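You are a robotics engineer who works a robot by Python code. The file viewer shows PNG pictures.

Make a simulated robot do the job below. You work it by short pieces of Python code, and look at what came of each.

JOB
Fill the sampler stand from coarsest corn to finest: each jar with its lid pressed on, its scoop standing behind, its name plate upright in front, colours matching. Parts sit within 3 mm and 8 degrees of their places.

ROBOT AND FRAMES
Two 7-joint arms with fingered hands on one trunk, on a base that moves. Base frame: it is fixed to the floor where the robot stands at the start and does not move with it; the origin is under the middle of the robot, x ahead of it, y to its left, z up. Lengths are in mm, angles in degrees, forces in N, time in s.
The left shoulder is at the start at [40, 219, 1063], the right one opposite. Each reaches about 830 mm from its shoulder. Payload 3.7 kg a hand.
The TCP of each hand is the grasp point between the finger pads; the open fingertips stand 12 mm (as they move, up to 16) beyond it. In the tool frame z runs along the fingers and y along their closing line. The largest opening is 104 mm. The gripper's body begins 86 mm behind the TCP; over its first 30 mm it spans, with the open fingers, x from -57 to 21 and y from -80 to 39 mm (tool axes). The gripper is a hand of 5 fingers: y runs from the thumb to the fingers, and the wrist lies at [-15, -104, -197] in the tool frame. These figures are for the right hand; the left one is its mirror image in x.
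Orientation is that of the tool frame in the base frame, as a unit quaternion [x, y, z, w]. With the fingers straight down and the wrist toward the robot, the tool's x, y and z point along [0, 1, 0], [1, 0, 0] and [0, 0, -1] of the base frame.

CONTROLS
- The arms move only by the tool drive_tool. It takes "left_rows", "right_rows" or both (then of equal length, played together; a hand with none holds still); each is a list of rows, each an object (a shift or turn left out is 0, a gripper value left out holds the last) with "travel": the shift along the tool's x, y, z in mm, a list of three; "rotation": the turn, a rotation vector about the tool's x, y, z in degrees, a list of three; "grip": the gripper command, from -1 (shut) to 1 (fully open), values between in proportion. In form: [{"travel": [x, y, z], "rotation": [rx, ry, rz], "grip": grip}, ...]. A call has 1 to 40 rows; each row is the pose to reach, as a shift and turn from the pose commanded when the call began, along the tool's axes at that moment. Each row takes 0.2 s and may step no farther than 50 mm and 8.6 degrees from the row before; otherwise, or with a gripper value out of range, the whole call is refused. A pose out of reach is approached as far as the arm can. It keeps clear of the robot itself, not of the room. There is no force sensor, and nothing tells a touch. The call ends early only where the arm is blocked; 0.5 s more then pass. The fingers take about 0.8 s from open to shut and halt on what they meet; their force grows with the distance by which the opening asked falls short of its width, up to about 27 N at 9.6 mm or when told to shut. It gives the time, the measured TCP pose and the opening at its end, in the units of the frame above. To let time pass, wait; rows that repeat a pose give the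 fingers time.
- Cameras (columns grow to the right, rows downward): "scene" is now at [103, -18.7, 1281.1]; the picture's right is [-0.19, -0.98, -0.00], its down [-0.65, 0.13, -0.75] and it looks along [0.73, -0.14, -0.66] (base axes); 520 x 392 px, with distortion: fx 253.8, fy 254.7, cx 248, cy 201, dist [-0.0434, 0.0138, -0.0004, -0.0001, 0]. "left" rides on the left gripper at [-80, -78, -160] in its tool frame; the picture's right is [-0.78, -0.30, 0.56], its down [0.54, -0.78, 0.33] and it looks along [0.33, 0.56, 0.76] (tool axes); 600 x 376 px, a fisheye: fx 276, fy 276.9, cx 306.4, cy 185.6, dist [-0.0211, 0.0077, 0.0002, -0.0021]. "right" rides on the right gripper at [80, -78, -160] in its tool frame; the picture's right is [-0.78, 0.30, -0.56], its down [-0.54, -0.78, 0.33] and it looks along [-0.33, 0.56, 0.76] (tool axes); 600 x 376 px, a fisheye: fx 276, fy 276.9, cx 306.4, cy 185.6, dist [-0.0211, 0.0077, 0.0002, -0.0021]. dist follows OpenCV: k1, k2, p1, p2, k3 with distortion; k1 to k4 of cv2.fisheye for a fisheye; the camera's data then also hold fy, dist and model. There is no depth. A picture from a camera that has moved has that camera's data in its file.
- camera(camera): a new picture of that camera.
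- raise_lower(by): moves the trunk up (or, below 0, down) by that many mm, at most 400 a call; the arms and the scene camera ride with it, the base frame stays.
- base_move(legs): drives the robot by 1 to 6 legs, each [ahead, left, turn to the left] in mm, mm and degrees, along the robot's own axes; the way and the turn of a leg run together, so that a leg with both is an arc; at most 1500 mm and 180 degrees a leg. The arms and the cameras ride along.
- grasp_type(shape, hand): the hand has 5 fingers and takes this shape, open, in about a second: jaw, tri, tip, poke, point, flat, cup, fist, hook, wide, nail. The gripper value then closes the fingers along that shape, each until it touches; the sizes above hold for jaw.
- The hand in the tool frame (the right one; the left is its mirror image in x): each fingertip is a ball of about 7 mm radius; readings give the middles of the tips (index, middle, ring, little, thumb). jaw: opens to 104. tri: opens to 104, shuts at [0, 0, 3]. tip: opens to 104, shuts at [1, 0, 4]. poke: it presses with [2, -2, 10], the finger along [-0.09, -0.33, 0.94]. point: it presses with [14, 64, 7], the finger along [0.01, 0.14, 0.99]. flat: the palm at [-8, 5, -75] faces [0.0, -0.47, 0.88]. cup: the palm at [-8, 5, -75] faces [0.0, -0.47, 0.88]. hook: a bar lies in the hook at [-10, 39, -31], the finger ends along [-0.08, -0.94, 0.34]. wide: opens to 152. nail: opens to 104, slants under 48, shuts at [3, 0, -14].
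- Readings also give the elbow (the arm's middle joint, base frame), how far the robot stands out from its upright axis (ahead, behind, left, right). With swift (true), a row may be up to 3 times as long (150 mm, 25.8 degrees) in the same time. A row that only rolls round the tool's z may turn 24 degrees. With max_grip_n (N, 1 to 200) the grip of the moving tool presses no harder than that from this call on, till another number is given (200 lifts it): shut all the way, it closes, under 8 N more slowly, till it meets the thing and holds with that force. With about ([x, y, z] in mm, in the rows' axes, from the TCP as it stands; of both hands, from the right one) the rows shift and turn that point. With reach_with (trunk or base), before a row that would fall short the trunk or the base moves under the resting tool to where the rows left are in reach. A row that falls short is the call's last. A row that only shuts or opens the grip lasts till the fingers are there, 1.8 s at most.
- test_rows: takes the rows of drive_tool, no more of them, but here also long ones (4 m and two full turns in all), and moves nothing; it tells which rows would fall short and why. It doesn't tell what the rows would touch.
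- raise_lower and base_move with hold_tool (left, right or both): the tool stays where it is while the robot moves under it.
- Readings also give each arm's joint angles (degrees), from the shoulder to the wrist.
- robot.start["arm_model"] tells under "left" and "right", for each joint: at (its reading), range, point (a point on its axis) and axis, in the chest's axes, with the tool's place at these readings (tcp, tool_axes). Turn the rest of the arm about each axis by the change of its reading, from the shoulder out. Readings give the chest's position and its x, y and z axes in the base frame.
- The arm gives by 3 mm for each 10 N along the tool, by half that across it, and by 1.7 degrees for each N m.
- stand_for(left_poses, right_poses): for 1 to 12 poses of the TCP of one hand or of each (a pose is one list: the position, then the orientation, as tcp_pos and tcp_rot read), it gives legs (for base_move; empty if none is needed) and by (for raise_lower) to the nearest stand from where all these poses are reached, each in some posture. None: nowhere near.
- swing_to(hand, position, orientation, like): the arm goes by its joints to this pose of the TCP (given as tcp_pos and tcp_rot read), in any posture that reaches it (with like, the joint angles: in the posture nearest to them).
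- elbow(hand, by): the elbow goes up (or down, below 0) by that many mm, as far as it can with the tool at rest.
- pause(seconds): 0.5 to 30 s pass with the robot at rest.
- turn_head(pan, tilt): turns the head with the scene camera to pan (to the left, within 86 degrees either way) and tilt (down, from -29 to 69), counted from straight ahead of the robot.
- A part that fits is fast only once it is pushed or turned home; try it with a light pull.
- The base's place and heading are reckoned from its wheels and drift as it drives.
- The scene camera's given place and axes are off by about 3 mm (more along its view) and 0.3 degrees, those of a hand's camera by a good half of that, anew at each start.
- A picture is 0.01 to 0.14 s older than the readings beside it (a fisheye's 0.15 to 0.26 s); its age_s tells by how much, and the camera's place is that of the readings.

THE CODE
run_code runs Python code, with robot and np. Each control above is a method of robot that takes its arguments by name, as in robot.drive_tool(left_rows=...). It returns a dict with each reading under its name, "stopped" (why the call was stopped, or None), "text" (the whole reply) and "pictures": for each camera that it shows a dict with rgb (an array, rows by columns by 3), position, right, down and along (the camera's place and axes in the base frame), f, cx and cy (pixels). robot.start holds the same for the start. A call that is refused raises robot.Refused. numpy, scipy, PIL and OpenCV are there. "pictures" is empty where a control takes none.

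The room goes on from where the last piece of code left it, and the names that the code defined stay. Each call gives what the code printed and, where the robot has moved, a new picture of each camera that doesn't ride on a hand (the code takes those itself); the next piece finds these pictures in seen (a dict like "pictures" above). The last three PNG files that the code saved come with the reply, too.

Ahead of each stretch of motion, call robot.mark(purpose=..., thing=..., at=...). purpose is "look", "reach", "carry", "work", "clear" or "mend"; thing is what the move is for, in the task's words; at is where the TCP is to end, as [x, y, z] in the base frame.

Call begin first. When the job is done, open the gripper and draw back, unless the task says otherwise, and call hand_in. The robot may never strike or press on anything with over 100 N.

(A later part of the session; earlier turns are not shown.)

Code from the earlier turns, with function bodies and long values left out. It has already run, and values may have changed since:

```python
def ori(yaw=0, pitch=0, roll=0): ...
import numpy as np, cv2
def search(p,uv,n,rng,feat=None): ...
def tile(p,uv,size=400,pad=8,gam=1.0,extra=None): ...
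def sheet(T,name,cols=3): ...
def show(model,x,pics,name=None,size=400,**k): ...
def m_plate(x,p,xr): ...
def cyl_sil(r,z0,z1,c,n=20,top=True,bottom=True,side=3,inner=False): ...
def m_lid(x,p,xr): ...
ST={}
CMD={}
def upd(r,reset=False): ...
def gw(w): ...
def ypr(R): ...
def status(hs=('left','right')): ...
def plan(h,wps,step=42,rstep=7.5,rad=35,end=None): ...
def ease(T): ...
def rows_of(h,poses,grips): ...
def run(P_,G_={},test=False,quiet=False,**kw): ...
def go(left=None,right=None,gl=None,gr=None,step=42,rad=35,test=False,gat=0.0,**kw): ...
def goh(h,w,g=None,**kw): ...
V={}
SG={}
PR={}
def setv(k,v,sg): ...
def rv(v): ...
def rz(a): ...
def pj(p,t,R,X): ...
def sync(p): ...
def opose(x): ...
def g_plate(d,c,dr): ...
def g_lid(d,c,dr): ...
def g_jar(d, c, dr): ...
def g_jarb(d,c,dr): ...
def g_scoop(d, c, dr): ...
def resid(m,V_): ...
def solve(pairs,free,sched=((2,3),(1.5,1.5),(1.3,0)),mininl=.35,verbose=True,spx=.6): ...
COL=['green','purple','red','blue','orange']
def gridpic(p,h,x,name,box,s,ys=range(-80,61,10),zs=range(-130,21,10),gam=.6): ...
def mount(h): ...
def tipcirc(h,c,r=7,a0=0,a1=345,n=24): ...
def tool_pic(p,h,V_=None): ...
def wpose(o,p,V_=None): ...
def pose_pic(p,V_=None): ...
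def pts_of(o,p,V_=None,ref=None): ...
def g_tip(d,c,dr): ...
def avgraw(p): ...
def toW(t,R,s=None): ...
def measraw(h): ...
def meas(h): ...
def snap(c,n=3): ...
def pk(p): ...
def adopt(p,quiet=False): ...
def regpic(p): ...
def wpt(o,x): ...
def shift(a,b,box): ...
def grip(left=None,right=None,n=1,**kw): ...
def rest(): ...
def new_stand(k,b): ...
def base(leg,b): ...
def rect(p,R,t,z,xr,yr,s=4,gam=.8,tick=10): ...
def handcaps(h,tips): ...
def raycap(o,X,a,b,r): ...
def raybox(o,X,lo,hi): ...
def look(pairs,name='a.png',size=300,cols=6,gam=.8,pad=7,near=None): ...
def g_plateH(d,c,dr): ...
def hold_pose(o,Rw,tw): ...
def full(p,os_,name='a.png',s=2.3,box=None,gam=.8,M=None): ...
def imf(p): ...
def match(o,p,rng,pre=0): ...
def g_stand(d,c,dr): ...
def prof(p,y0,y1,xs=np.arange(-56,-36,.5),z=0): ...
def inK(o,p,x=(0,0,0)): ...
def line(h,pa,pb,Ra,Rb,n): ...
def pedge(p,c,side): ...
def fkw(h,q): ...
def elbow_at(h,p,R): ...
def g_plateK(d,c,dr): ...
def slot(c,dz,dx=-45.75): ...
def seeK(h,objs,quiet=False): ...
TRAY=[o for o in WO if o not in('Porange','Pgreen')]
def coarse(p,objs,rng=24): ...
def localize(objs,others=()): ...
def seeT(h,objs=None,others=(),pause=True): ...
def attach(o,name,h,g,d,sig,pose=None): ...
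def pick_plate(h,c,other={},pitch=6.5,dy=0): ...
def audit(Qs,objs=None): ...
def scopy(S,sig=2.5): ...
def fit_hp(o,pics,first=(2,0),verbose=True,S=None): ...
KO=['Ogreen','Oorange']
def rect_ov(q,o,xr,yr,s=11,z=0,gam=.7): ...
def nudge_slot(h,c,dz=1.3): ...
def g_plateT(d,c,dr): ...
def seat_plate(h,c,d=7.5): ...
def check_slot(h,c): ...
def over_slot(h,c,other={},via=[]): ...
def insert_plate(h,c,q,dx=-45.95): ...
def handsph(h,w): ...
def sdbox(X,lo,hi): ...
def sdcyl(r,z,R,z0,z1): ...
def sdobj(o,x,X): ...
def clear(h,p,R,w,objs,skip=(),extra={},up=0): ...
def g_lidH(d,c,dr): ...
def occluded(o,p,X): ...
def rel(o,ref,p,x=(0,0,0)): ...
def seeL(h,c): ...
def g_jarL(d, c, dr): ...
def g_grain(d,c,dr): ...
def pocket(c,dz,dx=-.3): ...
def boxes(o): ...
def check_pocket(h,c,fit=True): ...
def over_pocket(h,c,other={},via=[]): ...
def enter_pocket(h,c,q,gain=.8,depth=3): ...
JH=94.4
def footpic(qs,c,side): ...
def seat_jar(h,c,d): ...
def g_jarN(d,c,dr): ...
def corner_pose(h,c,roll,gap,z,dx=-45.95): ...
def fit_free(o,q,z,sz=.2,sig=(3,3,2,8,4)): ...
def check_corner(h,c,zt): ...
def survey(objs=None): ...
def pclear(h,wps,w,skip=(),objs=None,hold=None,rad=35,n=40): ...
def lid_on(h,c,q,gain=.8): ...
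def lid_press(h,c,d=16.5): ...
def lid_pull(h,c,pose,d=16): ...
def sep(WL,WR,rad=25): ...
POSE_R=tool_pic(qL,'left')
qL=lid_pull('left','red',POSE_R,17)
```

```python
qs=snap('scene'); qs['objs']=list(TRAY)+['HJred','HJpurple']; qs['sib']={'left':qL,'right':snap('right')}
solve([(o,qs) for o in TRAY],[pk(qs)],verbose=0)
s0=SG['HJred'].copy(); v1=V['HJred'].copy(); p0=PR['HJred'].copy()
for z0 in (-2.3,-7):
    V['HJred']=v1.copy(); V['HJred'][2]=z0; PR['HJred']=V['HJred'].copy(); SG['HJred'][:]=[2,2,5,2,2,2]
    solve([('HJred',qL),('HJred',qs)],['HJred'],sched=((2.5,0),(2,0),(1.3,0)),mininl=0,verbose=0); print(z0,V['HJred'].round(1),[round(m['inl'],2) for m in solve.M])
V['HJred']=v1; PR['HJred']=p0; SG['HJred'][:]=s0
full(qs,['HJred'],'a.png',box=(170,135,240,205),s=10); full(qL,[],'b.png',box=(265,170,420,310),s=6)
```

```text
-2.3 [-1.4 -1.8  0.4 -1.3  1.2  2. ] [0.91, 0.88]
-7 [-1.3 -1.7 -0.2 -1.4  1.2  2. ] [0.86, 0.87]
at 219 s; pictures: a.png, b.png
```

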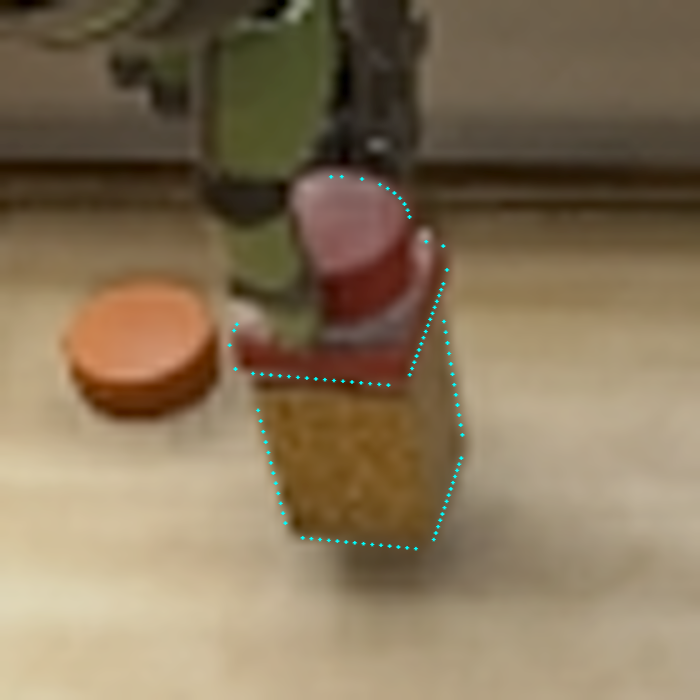

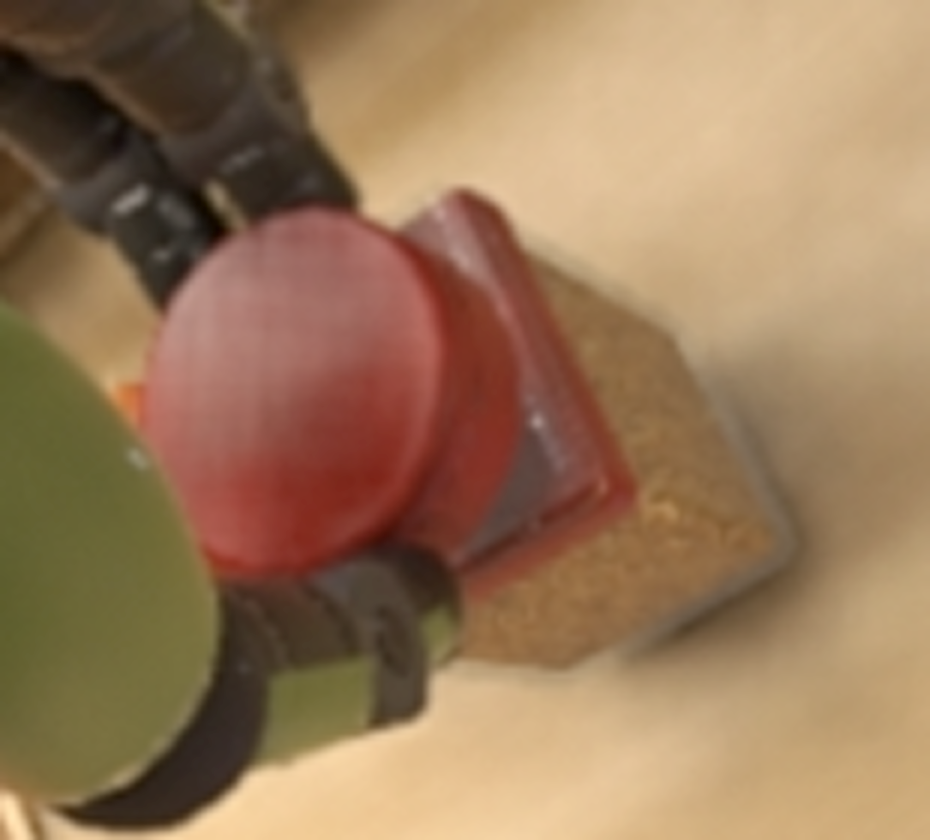

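```python
V['HJred']=np.array([-1.1,-1.5,-.3,-1.4,1.3,2.]); PR['HJred']=V['HJred'].copy()
adopt(qL,True); p,R=CMD['left']
WL=[(p+[-2,3,55],R),(np.array([600,-300,1048.]),ori(-8)),(np.array([560,-62,1050.]),ori(-4.4))]
print(pclear('left',WL,43,rad=35), elbow_at('left',*WL[-1]))
robot.mark(purpose='carry',thing='purple jar and red jar',at=[566,780,1050])
go(left=WL,step=40)
print(ST['left_elbow'],ST['robot stands out'] if 'robot stands out' in ST else [k for k in ST if 'stand' in k or 'out' in k])
```

```text
(60.4, 'sill', np.float64(0.0)) (array([ 89.,  71., -70.,  85.,  82., -72.,   9.]), np.float64(0.0), array([ 183.,    8., 1154.]))
left tcp [ 558.5  -60.  1049.6] ypr [-4.6 -0.   0.2] err [-1.5  2.  -0.4] [ 0.2 -0.  -0.2] w 32.7 q [115, 73, -103, 86, 90, -64, 10] t 221.5
[161.3, 11.2, 1190.3] ['stands out', "left joints allow a turn about the tool's z of", "right joints allow a turn about the tool's z of"]
at 222 s; pictures: scene
```

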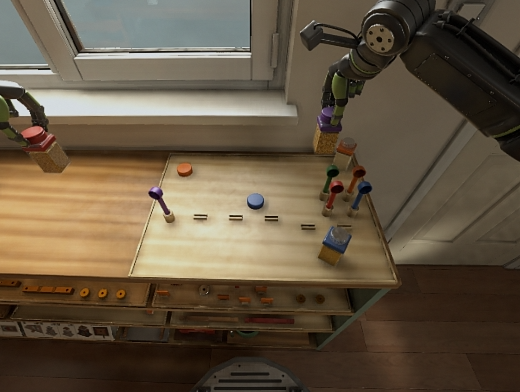

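```python
print(ST['stands out'])
base([0,840,0],[560,420,0])
Q=localize(['K'],KO+['HJred','HJpurple'])
full(Q[0],['K']+KO,'a.png',s=2.3)
```

```text
[641.0, 353.0, 578.0, 474.0]
[25.8, 333.0, -1.2] 226.5
coarse [ 4.3  8.  -2.  -0.5] s8 [11.2 -2.8 -0.2] pairs 3 inl 0.92 [[-0.1, -0.3, 0.9, -0.1, -0.0, 0.1], [-0.2, 0.3, 0.4, -0.1, -0.0, -0.0], [0.4, 0.9, -0.6, -0.1, -0.0, -0.1]]
at 227 s; pictures: scene, a.png
```

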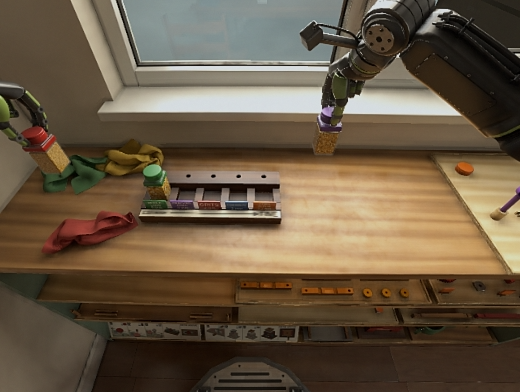

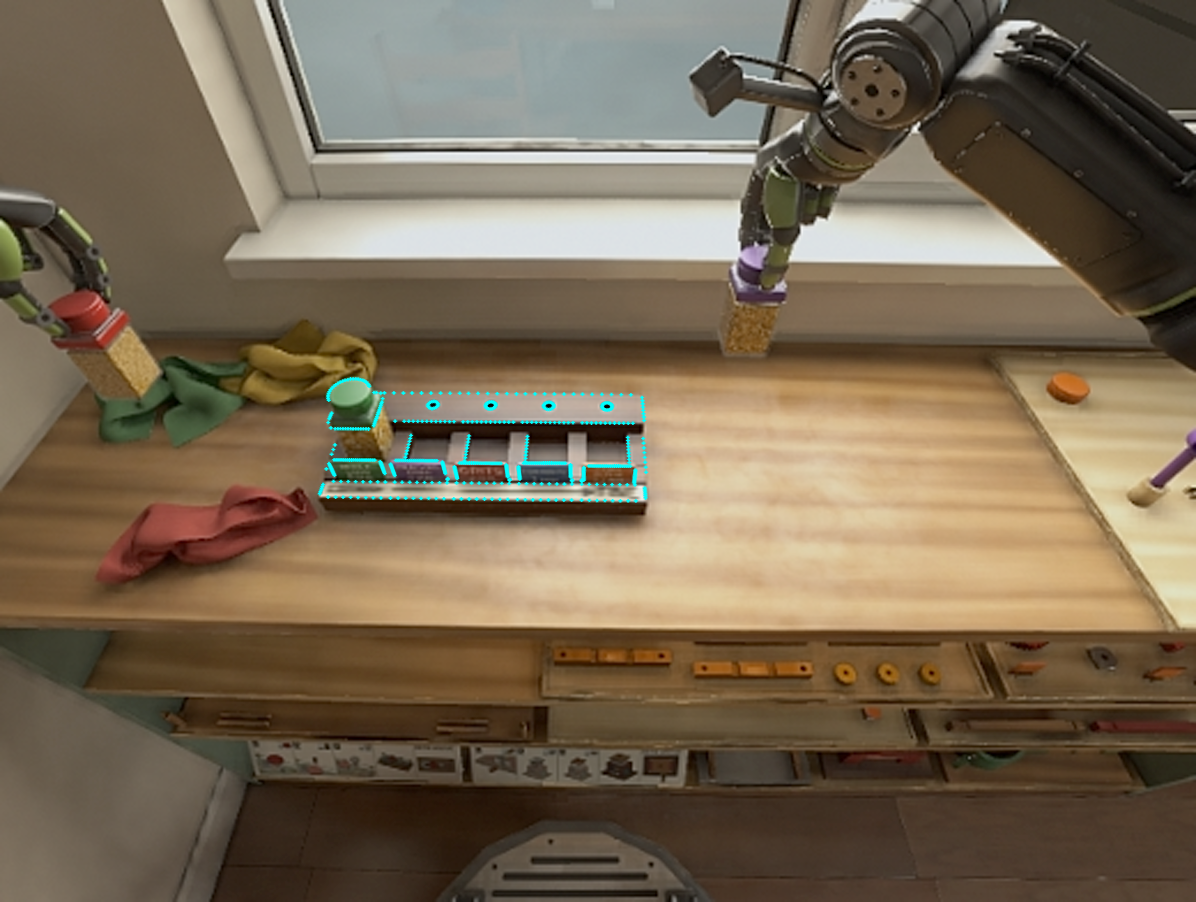

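```python
for o,q in (('HJred',Q[1]),('HJpurple',Q[2])):
    PR[o]=V[o].copy(); SG[o][:]=[1,1,1,1.5,1.5,1.5]
    solve([(o,q),(o,Q[0])],[o],sched=((2.5,0),(2,0),(1.3,0)),mininl=0,verbose=0); print(o,V[o].round(1),[round(m['inl'],2) for m in solve.M])
look([(o,q) for o,qs in (('HJred',(Q[0],Q[1])),('HJpurple',(Q[0],Q[2]))) for q in qs],'a.png',size=400,cols=4)
p,R=hold_pose('HJpurple',*pocket('purple',6,-2.3)); print(p,ypr(R),elbow_at('right',p,R),CMD['left'][0],CMD['right'][0])
W=[(p+[-1,0,45],R),(p+[0,0,12],R),(p,R)]; print(sep(None,W))
```

```text
HJred [ 0.7 -1.6 -1.2 -1.3  2.2  1.3] [0.72, 0.67]
HJpurple [ 0.2  0.1  0.2  0.1  0.8 -0.5] [0.83, 0.71]
[579.63 486.84 950.53] [-1.87  0.9  -0.08] (array([ 91., -12., -92.,  63.,  55., -80.,  80.]), np.float64(0.0), array([ 373.,  199., 1153.])) [ 582.19  771.16 1049.6 ] [ 615.26  145.31 1060.45]
((147, 289), 284)
at 227 s; pictures: a.png
```

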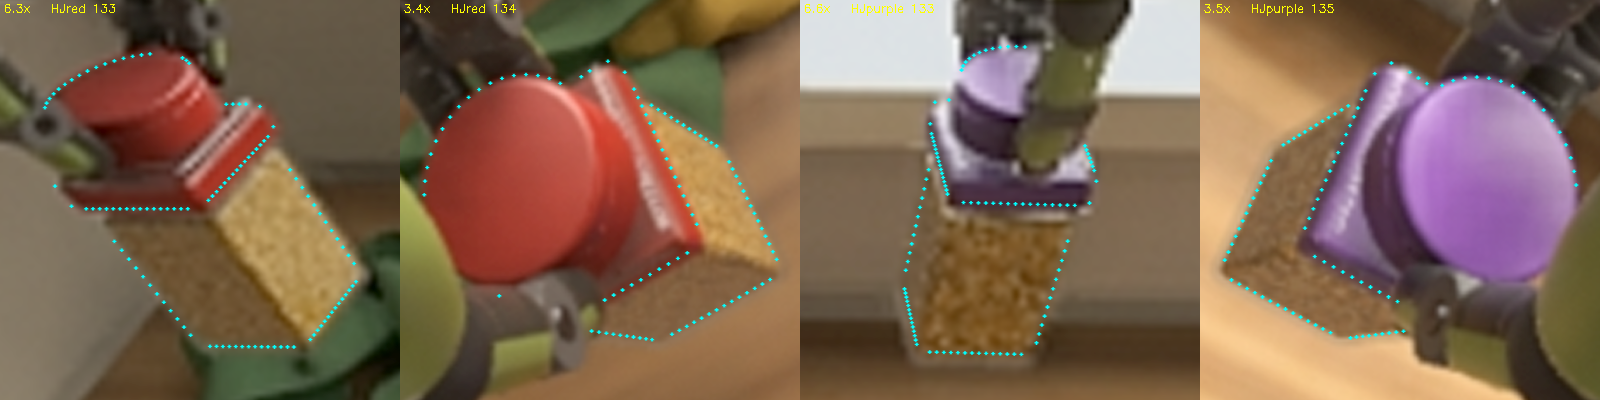

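```python
print([j['range'] for j in robot.start['arm_model']['right']['joints']] if 'joints' in robot.start['arm_model']['right'] else robot.start['arm_model']['right'])
print(go(right=W+[(p+[2,0,-22],R)],test=True,step=36,rad=12)['text'][:300])
```

```text
{'at': [37.63, 106.08, 12.33, 101.22, 108.47, -99.1, 14.32], 'range': [[-66.0, 170.0], [-23.0, 147.0], [-147.0, 147.0], [2.0, 144.0], [-164.0, 164.0], [-115.0, 115.0], [-172.0, 172.0]], 'point': [[39.5, -148.4, 0.9], [39.5, -216.9, 1.1], [23.4, -308.3, 22.1], [-1.2, -520.3, 86.4], [60.6, -515.8, 159.5], [193.8, -466.8, 299.2], [226.9, -466.9, 255.2]], 'axis': [[0.0, -1.0, 0.0021], [-0.7917, -0.0013, -0.6109], [-0.1692, -0.9604, 0.2213], [-0.7425, 0.2718, 0.6122], [0.6686, 0.2465, 0.7016], [0.1974, -0.9684, 0.1521], [0.6022, -0.0026, -0.7984]], 'slides': [False, False, False, False, False, False, False], 'tcp': [298.3, -452.4, 101.9], 'tool_axes': [[0.0, 1.0, -0.0033], [1.0, 0.0, 0.0005], [0.0005, -0.0033, -1.0]]}
every row is in reach
right fingertips at the last pose, as now bent (base frame): [[594.0, 498.0, 925.0], [594.0, 481.0, 925.0], [564.0, 465.0, 994.0], [562.0, 453.0, 999.0], [545.0, 490.0, 925.0]]
at 227 s; pictures: scene
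```

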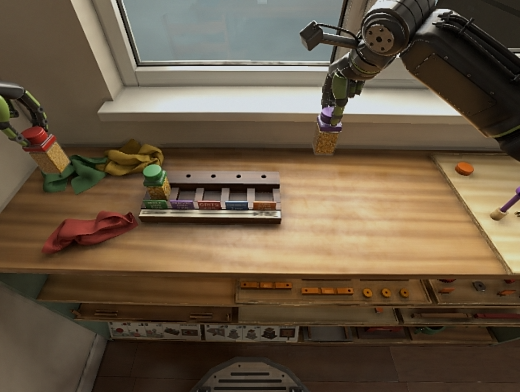

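```python
q=over_pocket('right','purple'); footpic([q],'purple',1); 
y0=68; sheet([rect_ov(q,'HJpurple',(-45,45),(y0-50,y0+50),s=8)],'a.png',1)
```

```text
right tcp [580.1 489.8 950.3] ypr [-2.   0.9  0.3] err [ 0.5  2.9 -0.2] [ 0.3  0.  -0.1] w 30.0 q [89, -12, -88, 65, 51, -83, 80] t 230.3
  K inl 0.71 pic corr [ 0.5  0.3 -1.  -0.1  0.1 -0.1]
right true tcp [579.7 488.  950.7] ypr [-1.9  0.8  0.1] vs cmd [0.1 1.1 0.2] [0.2 0.1 0. ]
[-0.2  0.3  0.2  0.4  0.6  0.3] foot err [-2.2  2.2  6.2] [ 0.5 -0.1  0.8]
at 231 s; pictures: scene, b.png, a.png
```

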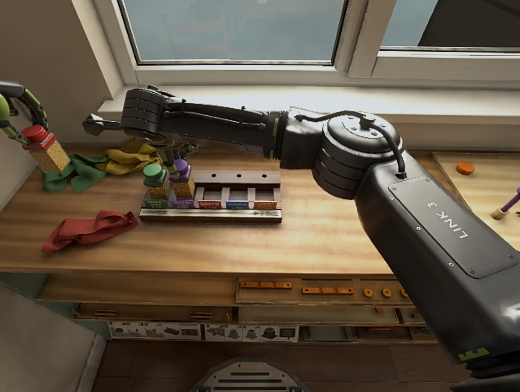

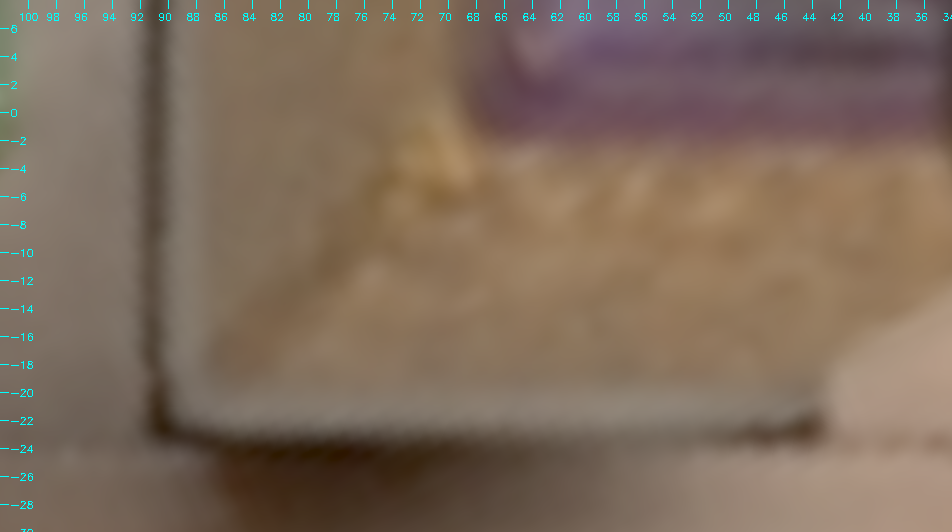

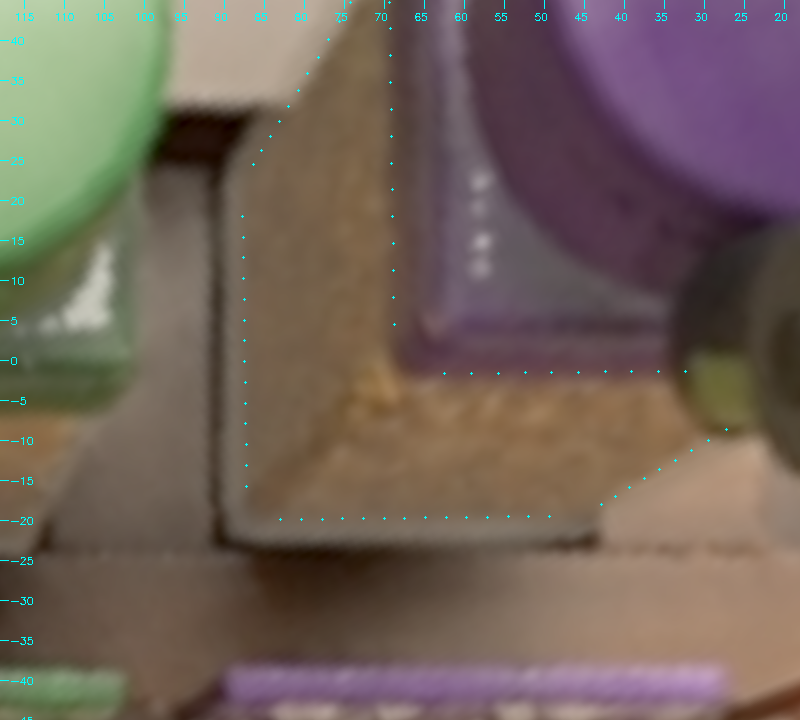

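```python
def nudge(h,c,dx,dy,dz,side=1):
    Rk,tk=opose(V['K']); p,R=CMD[h]; d=Rk@[dx,dy,0]
    run({h:[(p+d+[0,0,dz*.5],R),(p+d+[0,0,dz],R)]},quiet=True)
    o='HJ'+c; q=seeK(h,KO+[o]); y0=(2-COL.index(c))*68.
    print('follow',(tool_pic(q,h)[0]-CMD[h][0]).round(1),'foot',(inK(o,q,(0,0,-JH))[0]-[-.2,y0,0]).round(1)); footpic([q],c,side); return q
q=nudge('right','purple',1.5,-.9,-4.7)
```

```text
K inl 0.64 pic corr [-0.5  0.1 -1.2 -0.1 -0.  -0.2]
follow [-0.5  0.  -0.3] foot [-1.4  1.3  1.2]
at 232 s; pictures: scene, b.png
```

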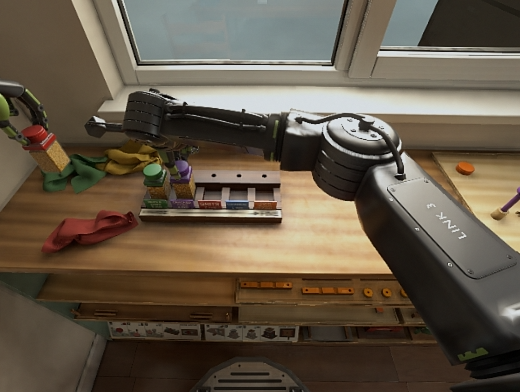

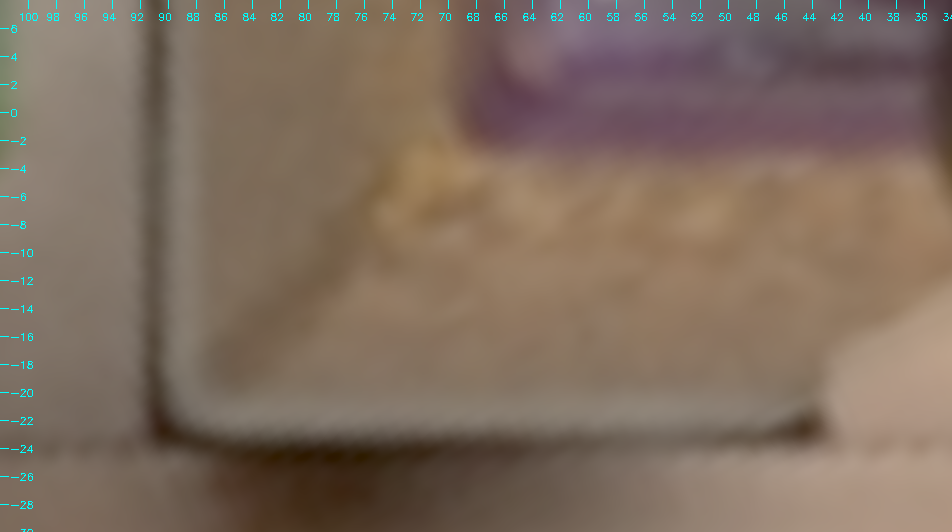

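```python
q=nudge('right','purple',.5,-.2,-5.5)
```

```text
K inl 0.62 pic corr [-0.7 -0.1 -1.4 -0.1 -0.  -0.1]
follow [-0.4 -1.1 -0.4] foot [-0.8  0.  -4.4]
at 233 s; pictures: scene, b.png
```

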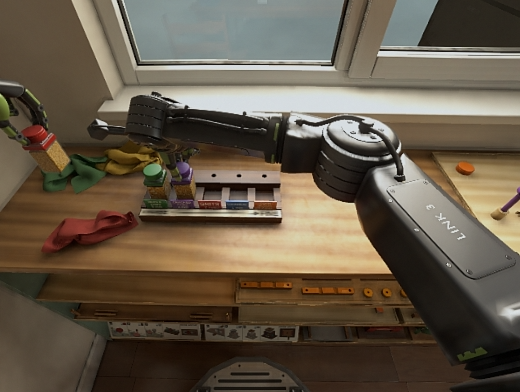

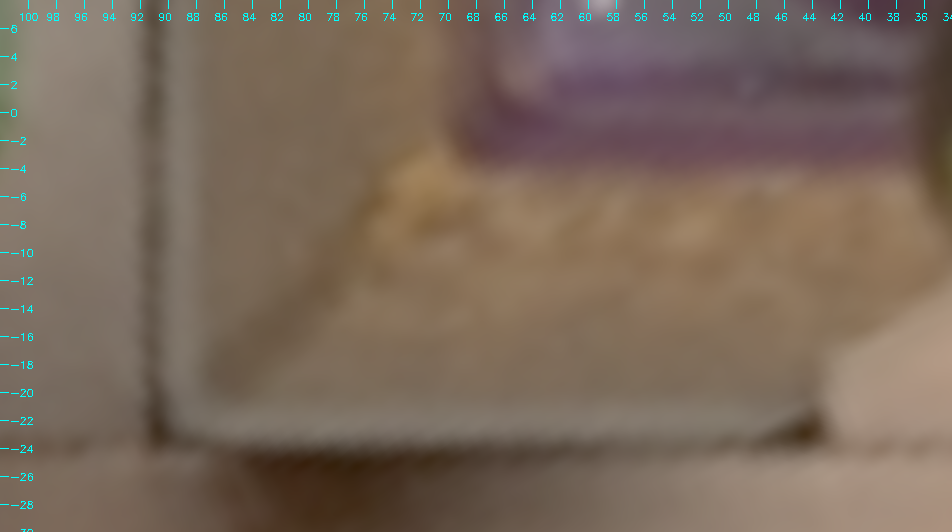

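```python
seat_jar('right','purple',9.8)
p,R=CMD['right']
WR=[(p+[0,-4,45],R),(np.array([570,380,1000.]),ori(0)),(np.array([540,120,1020.]),ori(0))]
pp,Rp=hold_pose('HJred',*pocket('red',6,-2.3))
via=[(np.array([580,600,1048.]),Rp),(pp+[-1,14,96],Rp)]
print(sep(via+[(pp+[-1,0,45],Rp),(pp+[0,0,12],Rp),(pp,Rp)],WR,rad=12),ypr(Rp))
```

```text
right tcp [582.5 486.4 932.4] ypr [-2.   1.   0.3] err [ 0.8 -0.4  1.7] [ 0.2 -0.2 -0.2] w 29.2 q [87, -12, -91, 65, 50, -81, 81] t 234.5
right tcp [581.9 487.3 930.6] ypr [-2.   0.9  0.3] err [ 0.2  0.5 -0.1] [ 0.1 -0.1 -0.2] w 54.2 q [87, -12, -91, 65, 50, -81, 81] t 235.8
  tips right [[8.6, 34.2, 4.3], [-8.5, 34.5, 3.3], [0.1, -35.4, 3.5]]
((73, 225), 225) [-3.71  2.31  1.25]
at 236 s; pictures: scene
```

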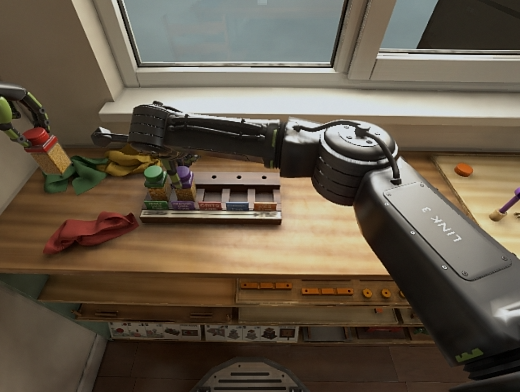

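```python
def go2(W,lag={},G={},step=36,rad=12,dry=False,**kw):
    P_={}
    for h,w in W.items():
        F=plan(h,w,step=step,rad=rad); P_[h]=[CMD[h]]*lag.get(h,0)+[F[0](u) for u in ease(F[1])]
    n=max(map(len,P_.values()))
    for h in P_: P_[h]+=[P_[h][-1]]*(n-len(P_[h]))
    if dry:
        o=[(round(np.linalg.norm(a+A@[-80,-78,-160]-b-B@[80,-78,-160])),round(np.linalg.norm((a-b)[:2]))) for (a,A),(b,B) in zip(P_.get('left',[CMD['left']]*n),P_.get('right',[CMD['right']]*n))]
        return n,min(o),min(x[1] for x in o),run(P_,test=True)['text'][:22]
    G_={h:[g if i>=i0 else None for i in range(n)] for h,(g,i0) in G.items()}
    return run(P_,G_,**kw)
WL=via+[(pp+[-1,0,45],Rp),(pp+[0,0,12],Rp),(pp,Rp)]
for l in (2,3,4): print(l,go2({'left':WL,'right':WR},{'left':l},dry=True))
```

```text
2 (16, (148, 304), 286, 'every row is in reach\n')
3 (17, (148, 304), 286, 'every row is in reach\n')
4 (18, (148, 304), 286, 'every row is in reach\n')
at 236 s; pictures: scene
```

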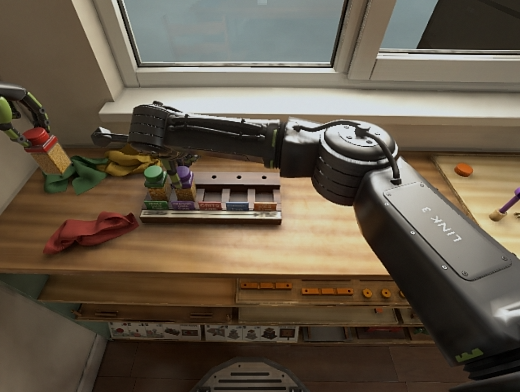

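```python
o='HJred'; PR[o]=V[o].copy(); SG[o][:]=[.4,.4,.4,1,1,1]
robot.mark(purpose='carry',thing='red jar',at=pp.tolist())
go2({'left':WL,'right':WR},{'left':2})
q=check_pocket('left','red'); sheet([rect_ov(q,o,(-45,45),(-50,50),s=8)],'a.png',1); footpic([q],'red',-1)
```

```text
left tcp [576.6 421.1 953.3] ypr [-3.8  2.2  1.2] err [0.3 0.4 1.3] [-0.   0.1 -0.1] w 31.2 q [104, 34, -108, 107, 58, -67, 80] t 240.0
right tcp [ 539.9  120.  1019.9] ypr [-0.1  0.2 -0.1] err [-0.1  0.  -0.1] [-0.1 -0.2 -0.1] w 53.4 q [93, 53, -80, 114, 64, -82, 60] t 240.0
  K inl 0.79 pic corr [ 0.7 -0.2 -0.8 -0.1  0.   0. ]
left true tcp [575.9 420.3 953.9] ypr [-3.9  2.2  1.4] vs cmd [-0.5 -0.4  1.9] [ 0.1  0.1 -0.2]
[ 0.3 -1.4 -1.1 -1.6  2.1  0.8] foot err [-2.9 -0.5  8.1] [-0.2  0.  -0.7]
at 241 s; pictures: scene, a.png, b.png
```

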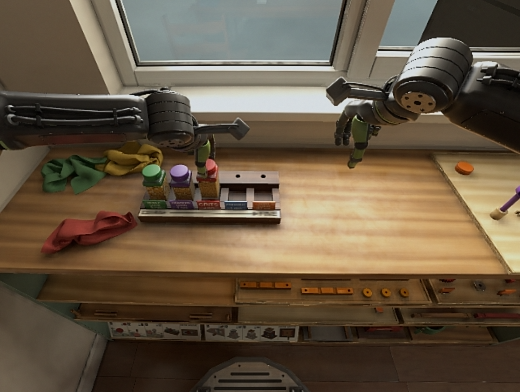

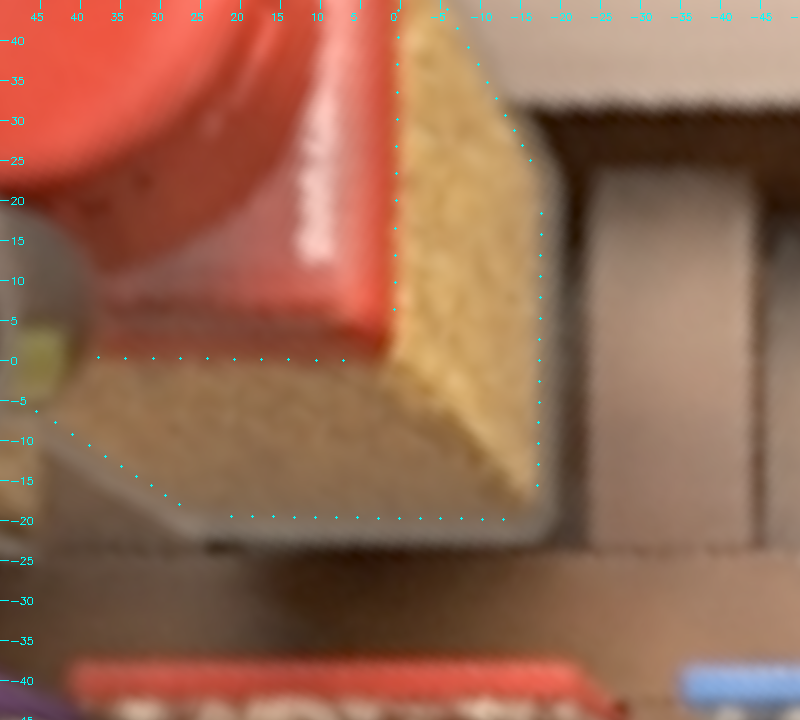

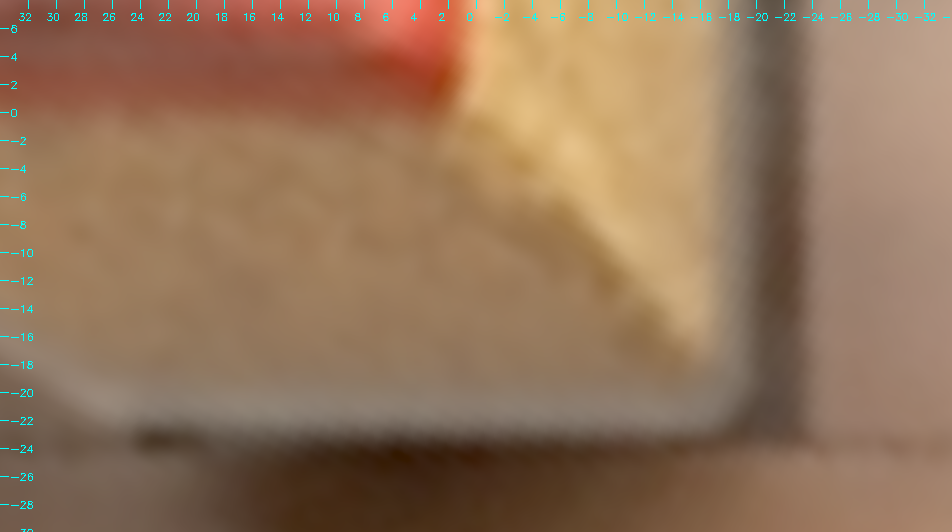

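```python
q=nudge('left','red',2.3,-.3,-6.2,-1)
```

```text
K inl 0.76 pic corr [ 0.5  0.5 -0.7 -0.1 -0.   0.1]
follow [ 0.5 -0.6 -0.3] foot [-0.2 -1.4  1.6]
at 242 s; pictures: scene, b.png
```

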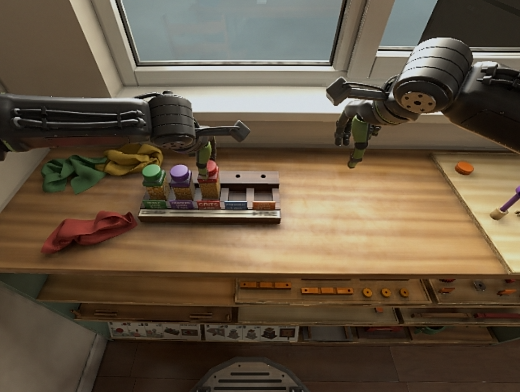

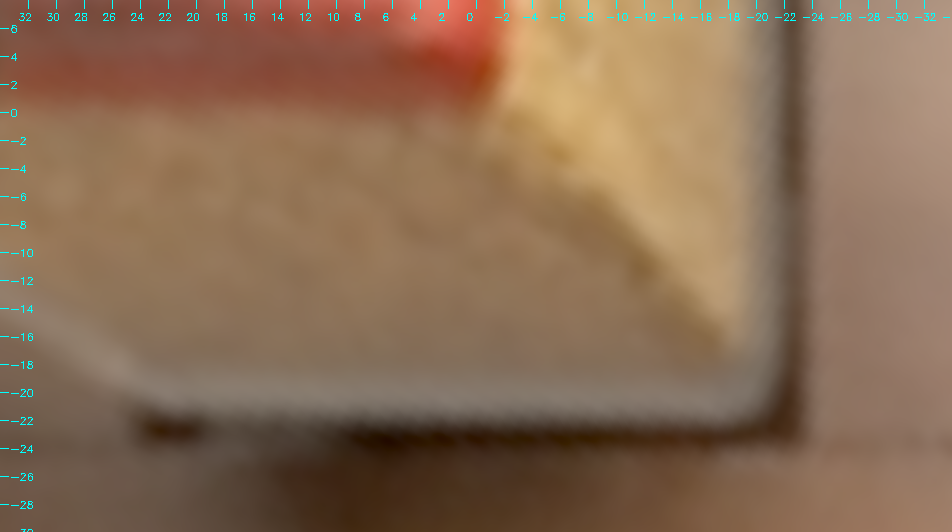

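```python
q=nudge('left','red',-.2,0,-5.6,-1)
```

```text
K inl 0.78 pic corr [ 0.9 -0.3 -1.3 -0.1  0.   0.1]
follow [ 0.7 -0.5 -0.7] foot [-0.3 -1.4 -4.5]
at 243 s; pictures: scene, b.png
```

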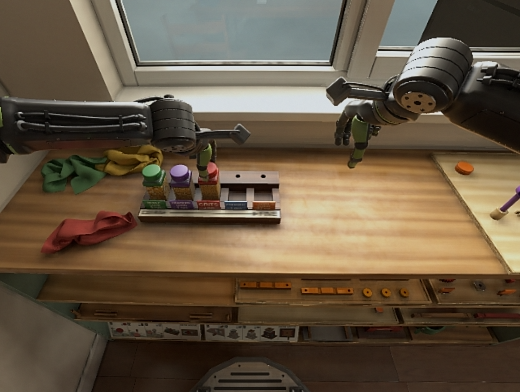

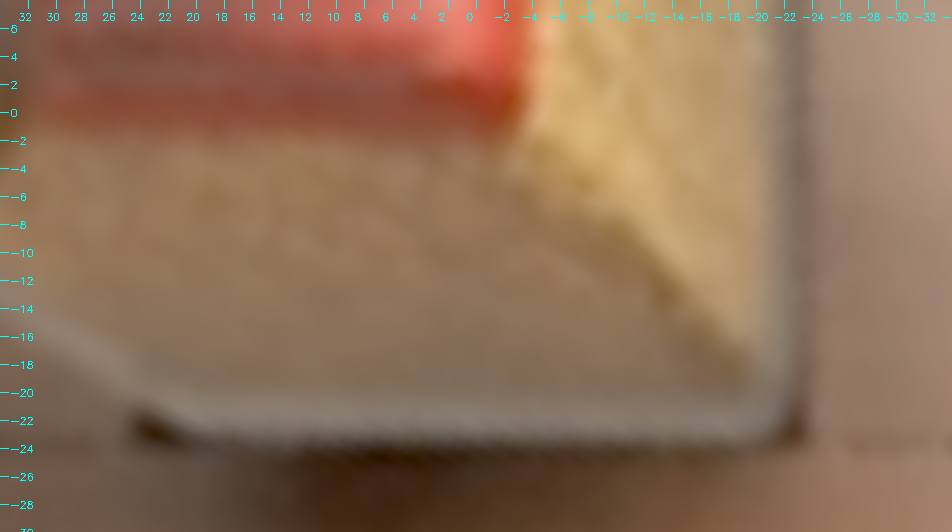

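```python
seat_jar('left','red',9.8)
p,R=CMD['left']
WL=[(p+[0,0,50],R),(np.array([519,545,1012.]),ori(-91))]
print(elbow_at('left',*WL[-1]))
go(left=WL,rad=25,step=40)
rest(); Q=survey(); full(Q[0],[],'a.png',box=(125,145,295,235),s=6); full(Q[1],KO,'b.png',s=2)
```

```text
left tcp [579.  420.2 932. ] ypr [-3.8  2.3  1.3] err [ 1.   0.3 -0.3] [-0.1 -0.1  0.1] w 31.5 q [102, 33, -109, 106, 56, -66, 82] t 244.0
left tcp [578.8 420.  931.9] ypr [-3.9  2.3  1.3] err [ 0.8  0.1 -0.4] [-0.1 -0.1 -0. ] w 53.0 q [102, 33, -109, 106, 56, -66, 82] t 245.3
  tips left [[-8.9, 33.7, 4.2], [9.0, 34.1, 3.4], [-0.6, -35.7, 3.0]]
(array([ 86.,  52., -71.,  85., 117., -84., -55.]), np.float64(0.0), array([ 288.,  788., 1136.]))
left tcp [ 519.3  544.5 1010.4] ypr [-90.8   0.1   0.5] err [ 0.3 -0.5 -1.6] [-0.1 -0.5  0.2] w 53.0 q [100, 56, -93, 89, 126, -75, -59] t 249.0
Ogreen [-44.9  -1.   29.5] [ 0.1 -0.6 -1.1]
Oorange [-43.3  -0.2  22. ] [0.  2.8 0.2]
Opurple [-44.2  -0.   28.6] [-0.1  1.4 -0.5]
Oblue [-44.7   0.5  29.4] [-0.   1.   0.3]
Ngreen [-0.7 -1.9 81.5] [ 0.1 -0.7  0.2]
Ored [-43.8   0.5  28. ] [0.  1.3 0.4]
Npurple [-1.4 -1.  82.1] [ 0.6 -1.2  0.9]
Nred [-0.6 -2.1 82.6] [0.3 1.2 0.1]
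at 250 s; pictures: scene, a.png, b.png
```

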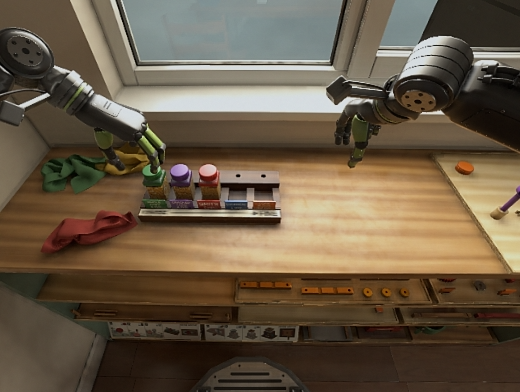

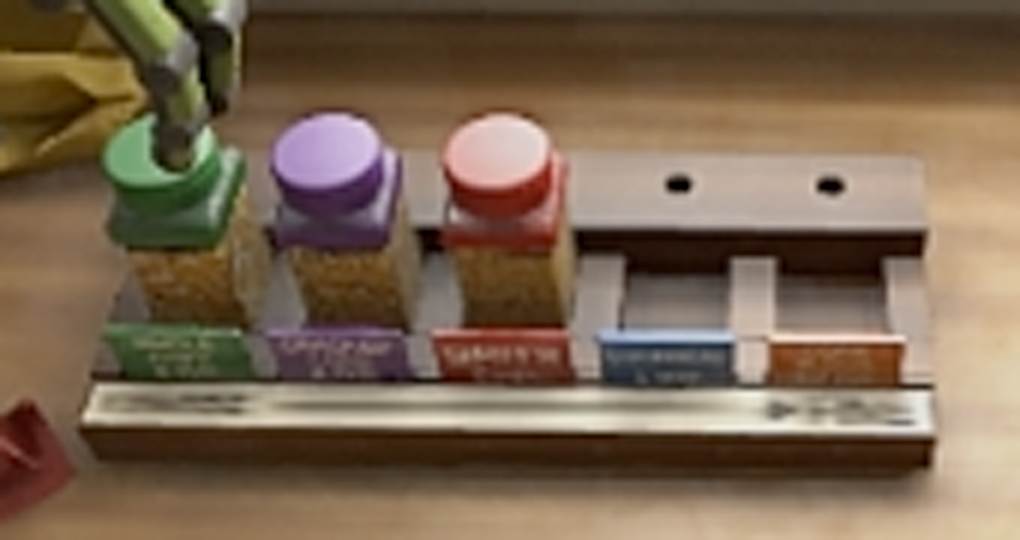

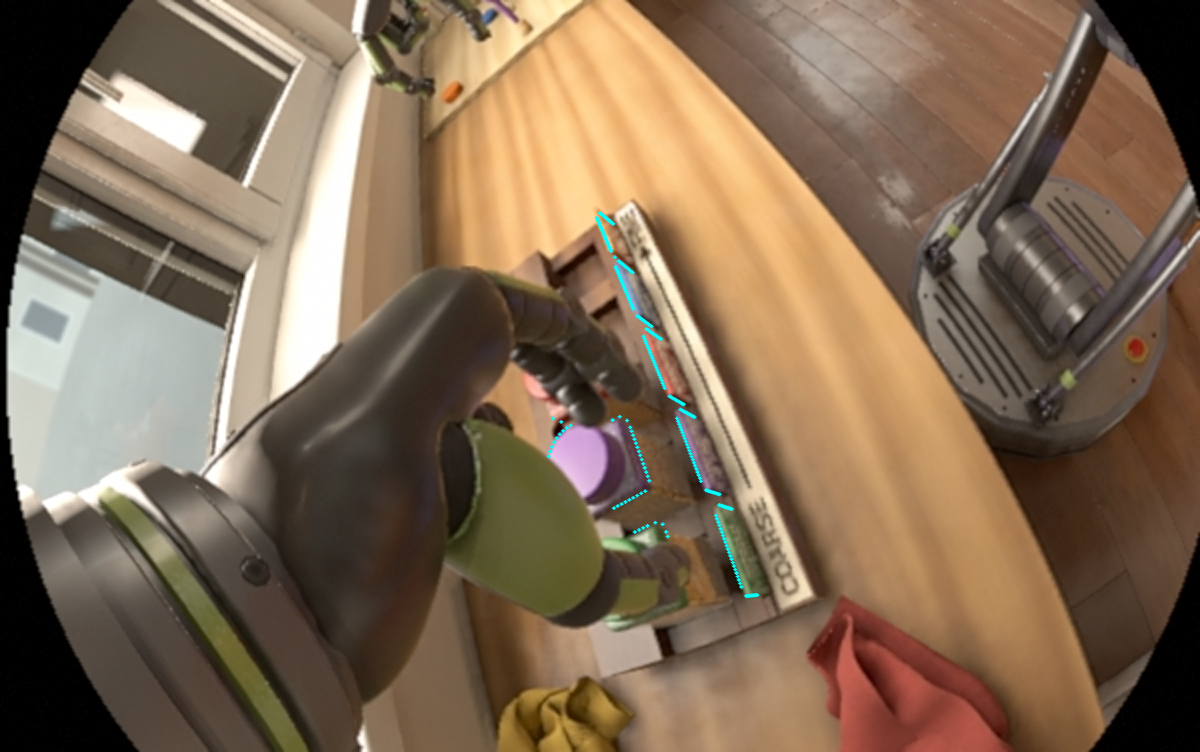

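```python
V['Oorange'][2]=V['Oblue'][2]; PR['Oorange']=V['Oorange'].copy()
robot.mark(purpose='reach',thing='blue lid and purple scoop',at=[510,-625,1020])
base([2,-845,0],[500,-520,0])
Q=localize(TRAY); print(audit(Q))
full(Q[0],TRAY,'a.png',s=2.3); full(Q[1],TRAY,'b.png',s=2)
```

```text
[12.9, -483.0, -1.7] 254.3
coarse [ 4.7  2.   2.  -0.5] s9 [-0.5  2.2 -0.3] pairs 20 inl 0.84 [[-0.9, -0.1, 0.6, -0.0, 0.1, -0.1], [0.7, -0.5, -0.8, 0.0, -0.1, 0.0], [1.3, -0.0, 0.3, -0.0, -0.0, 0.0]]
{'Sgreen': 1.0, 'Spurple': 0.14, 'Sred': 0.95, 'Lblue': 1.0, 'Jblue': 0.9, 'Sblue': 1.0, 'Lorange': 1.0, 'Jorange': 0.47, 'Sorange': 1.0}
at 255 s; pictures: scene, a.png, b.png
```

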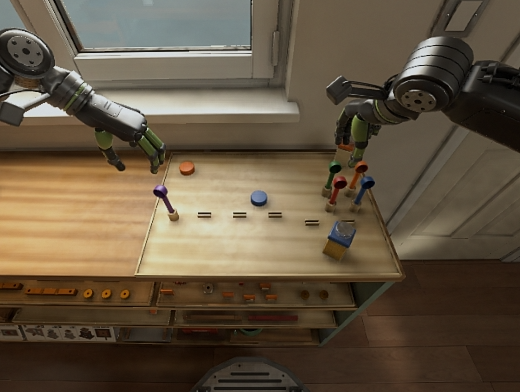

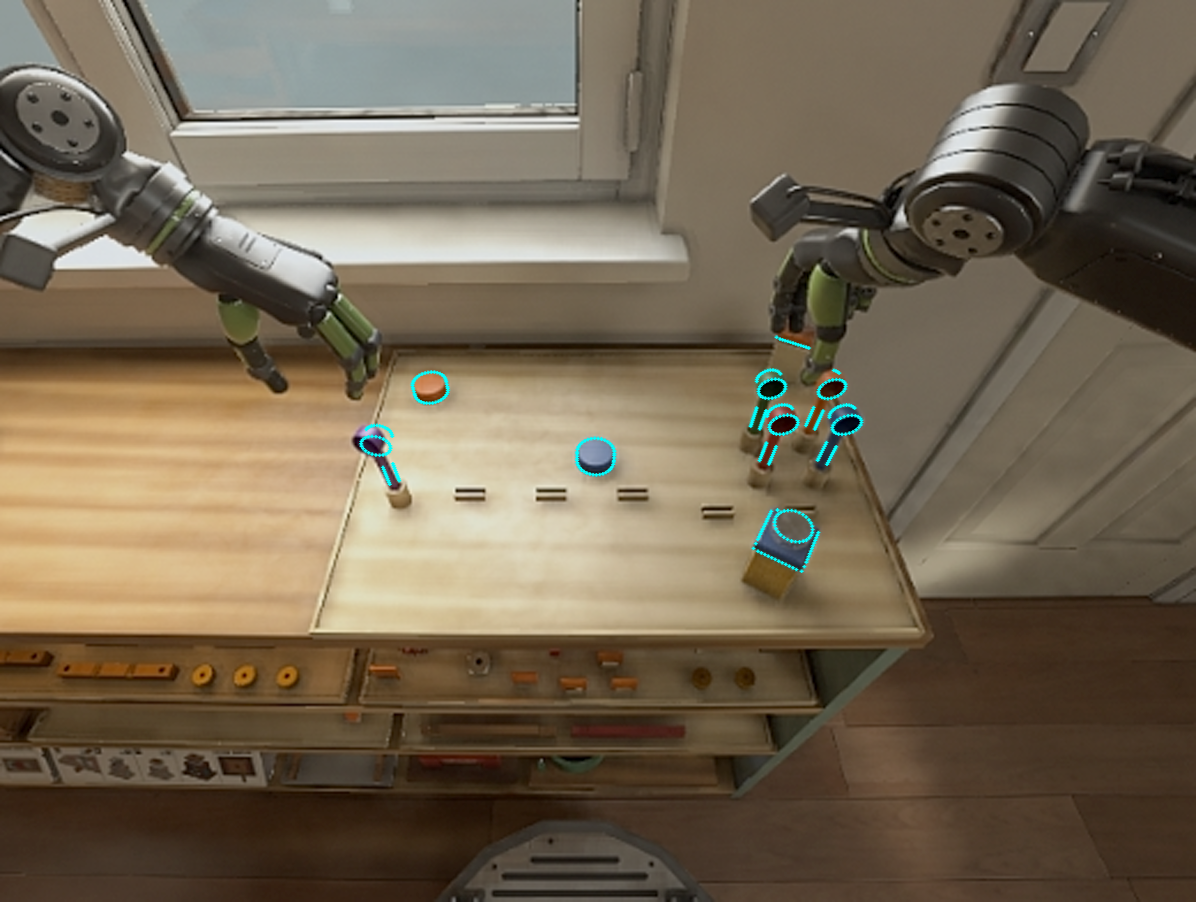

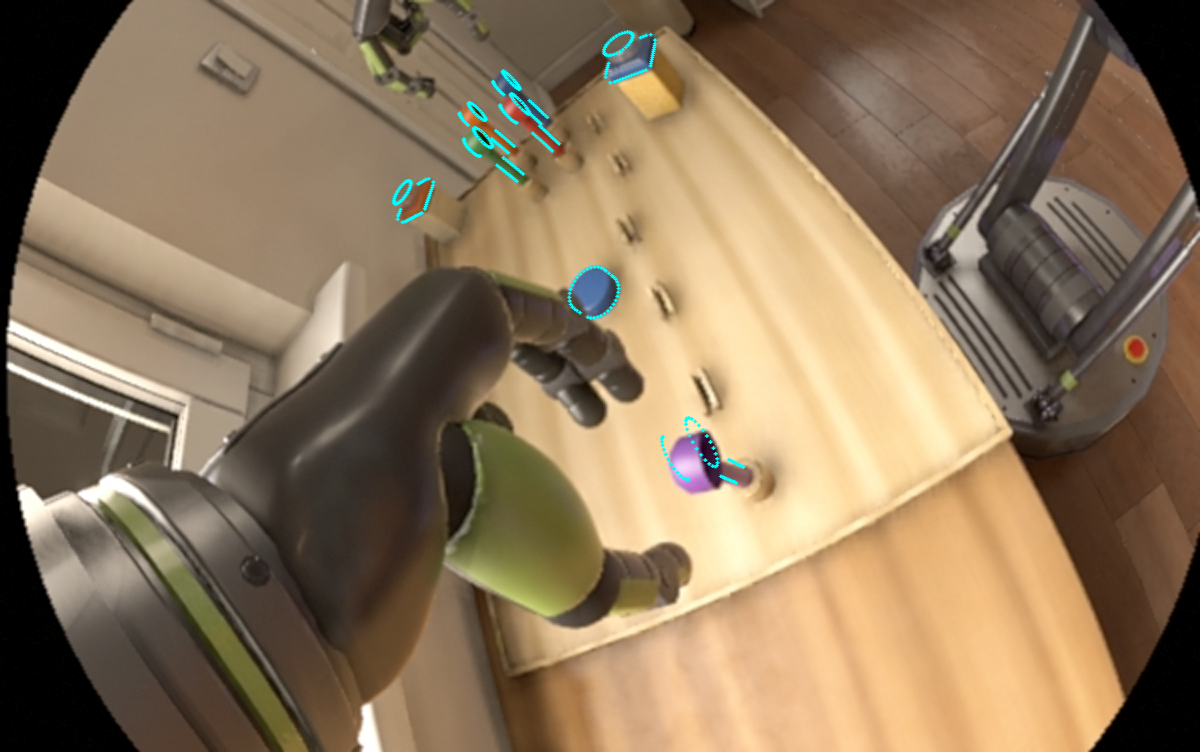

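```python
o='Spurple'; V[o]=V[o]+[0,7,0,-4,0,0]; PR[o]=V[o].copy(); SG[o][:]=[4,4,1.5,4,4,10]
solve([(o,q) for q in Q],[o],sched=((4,3),(2.5,1),(2,0),(1.3,0)),mininl=0,verbose=0); print(V[o].round(1),[round(m['inl'],2) for m in solve.M])
look([(o,q) for q in Q],'a.png',size=500,cols=3)
print(V['d_scoop'])
```

```text
[ 496.7 -298.6  930.4   -5.4   -0.9  -16.2] [0.95, 0.81]
[13.85  8.5   6.7   5.25 78.   12.7 ]
at 255 s; pictures: a.png
```

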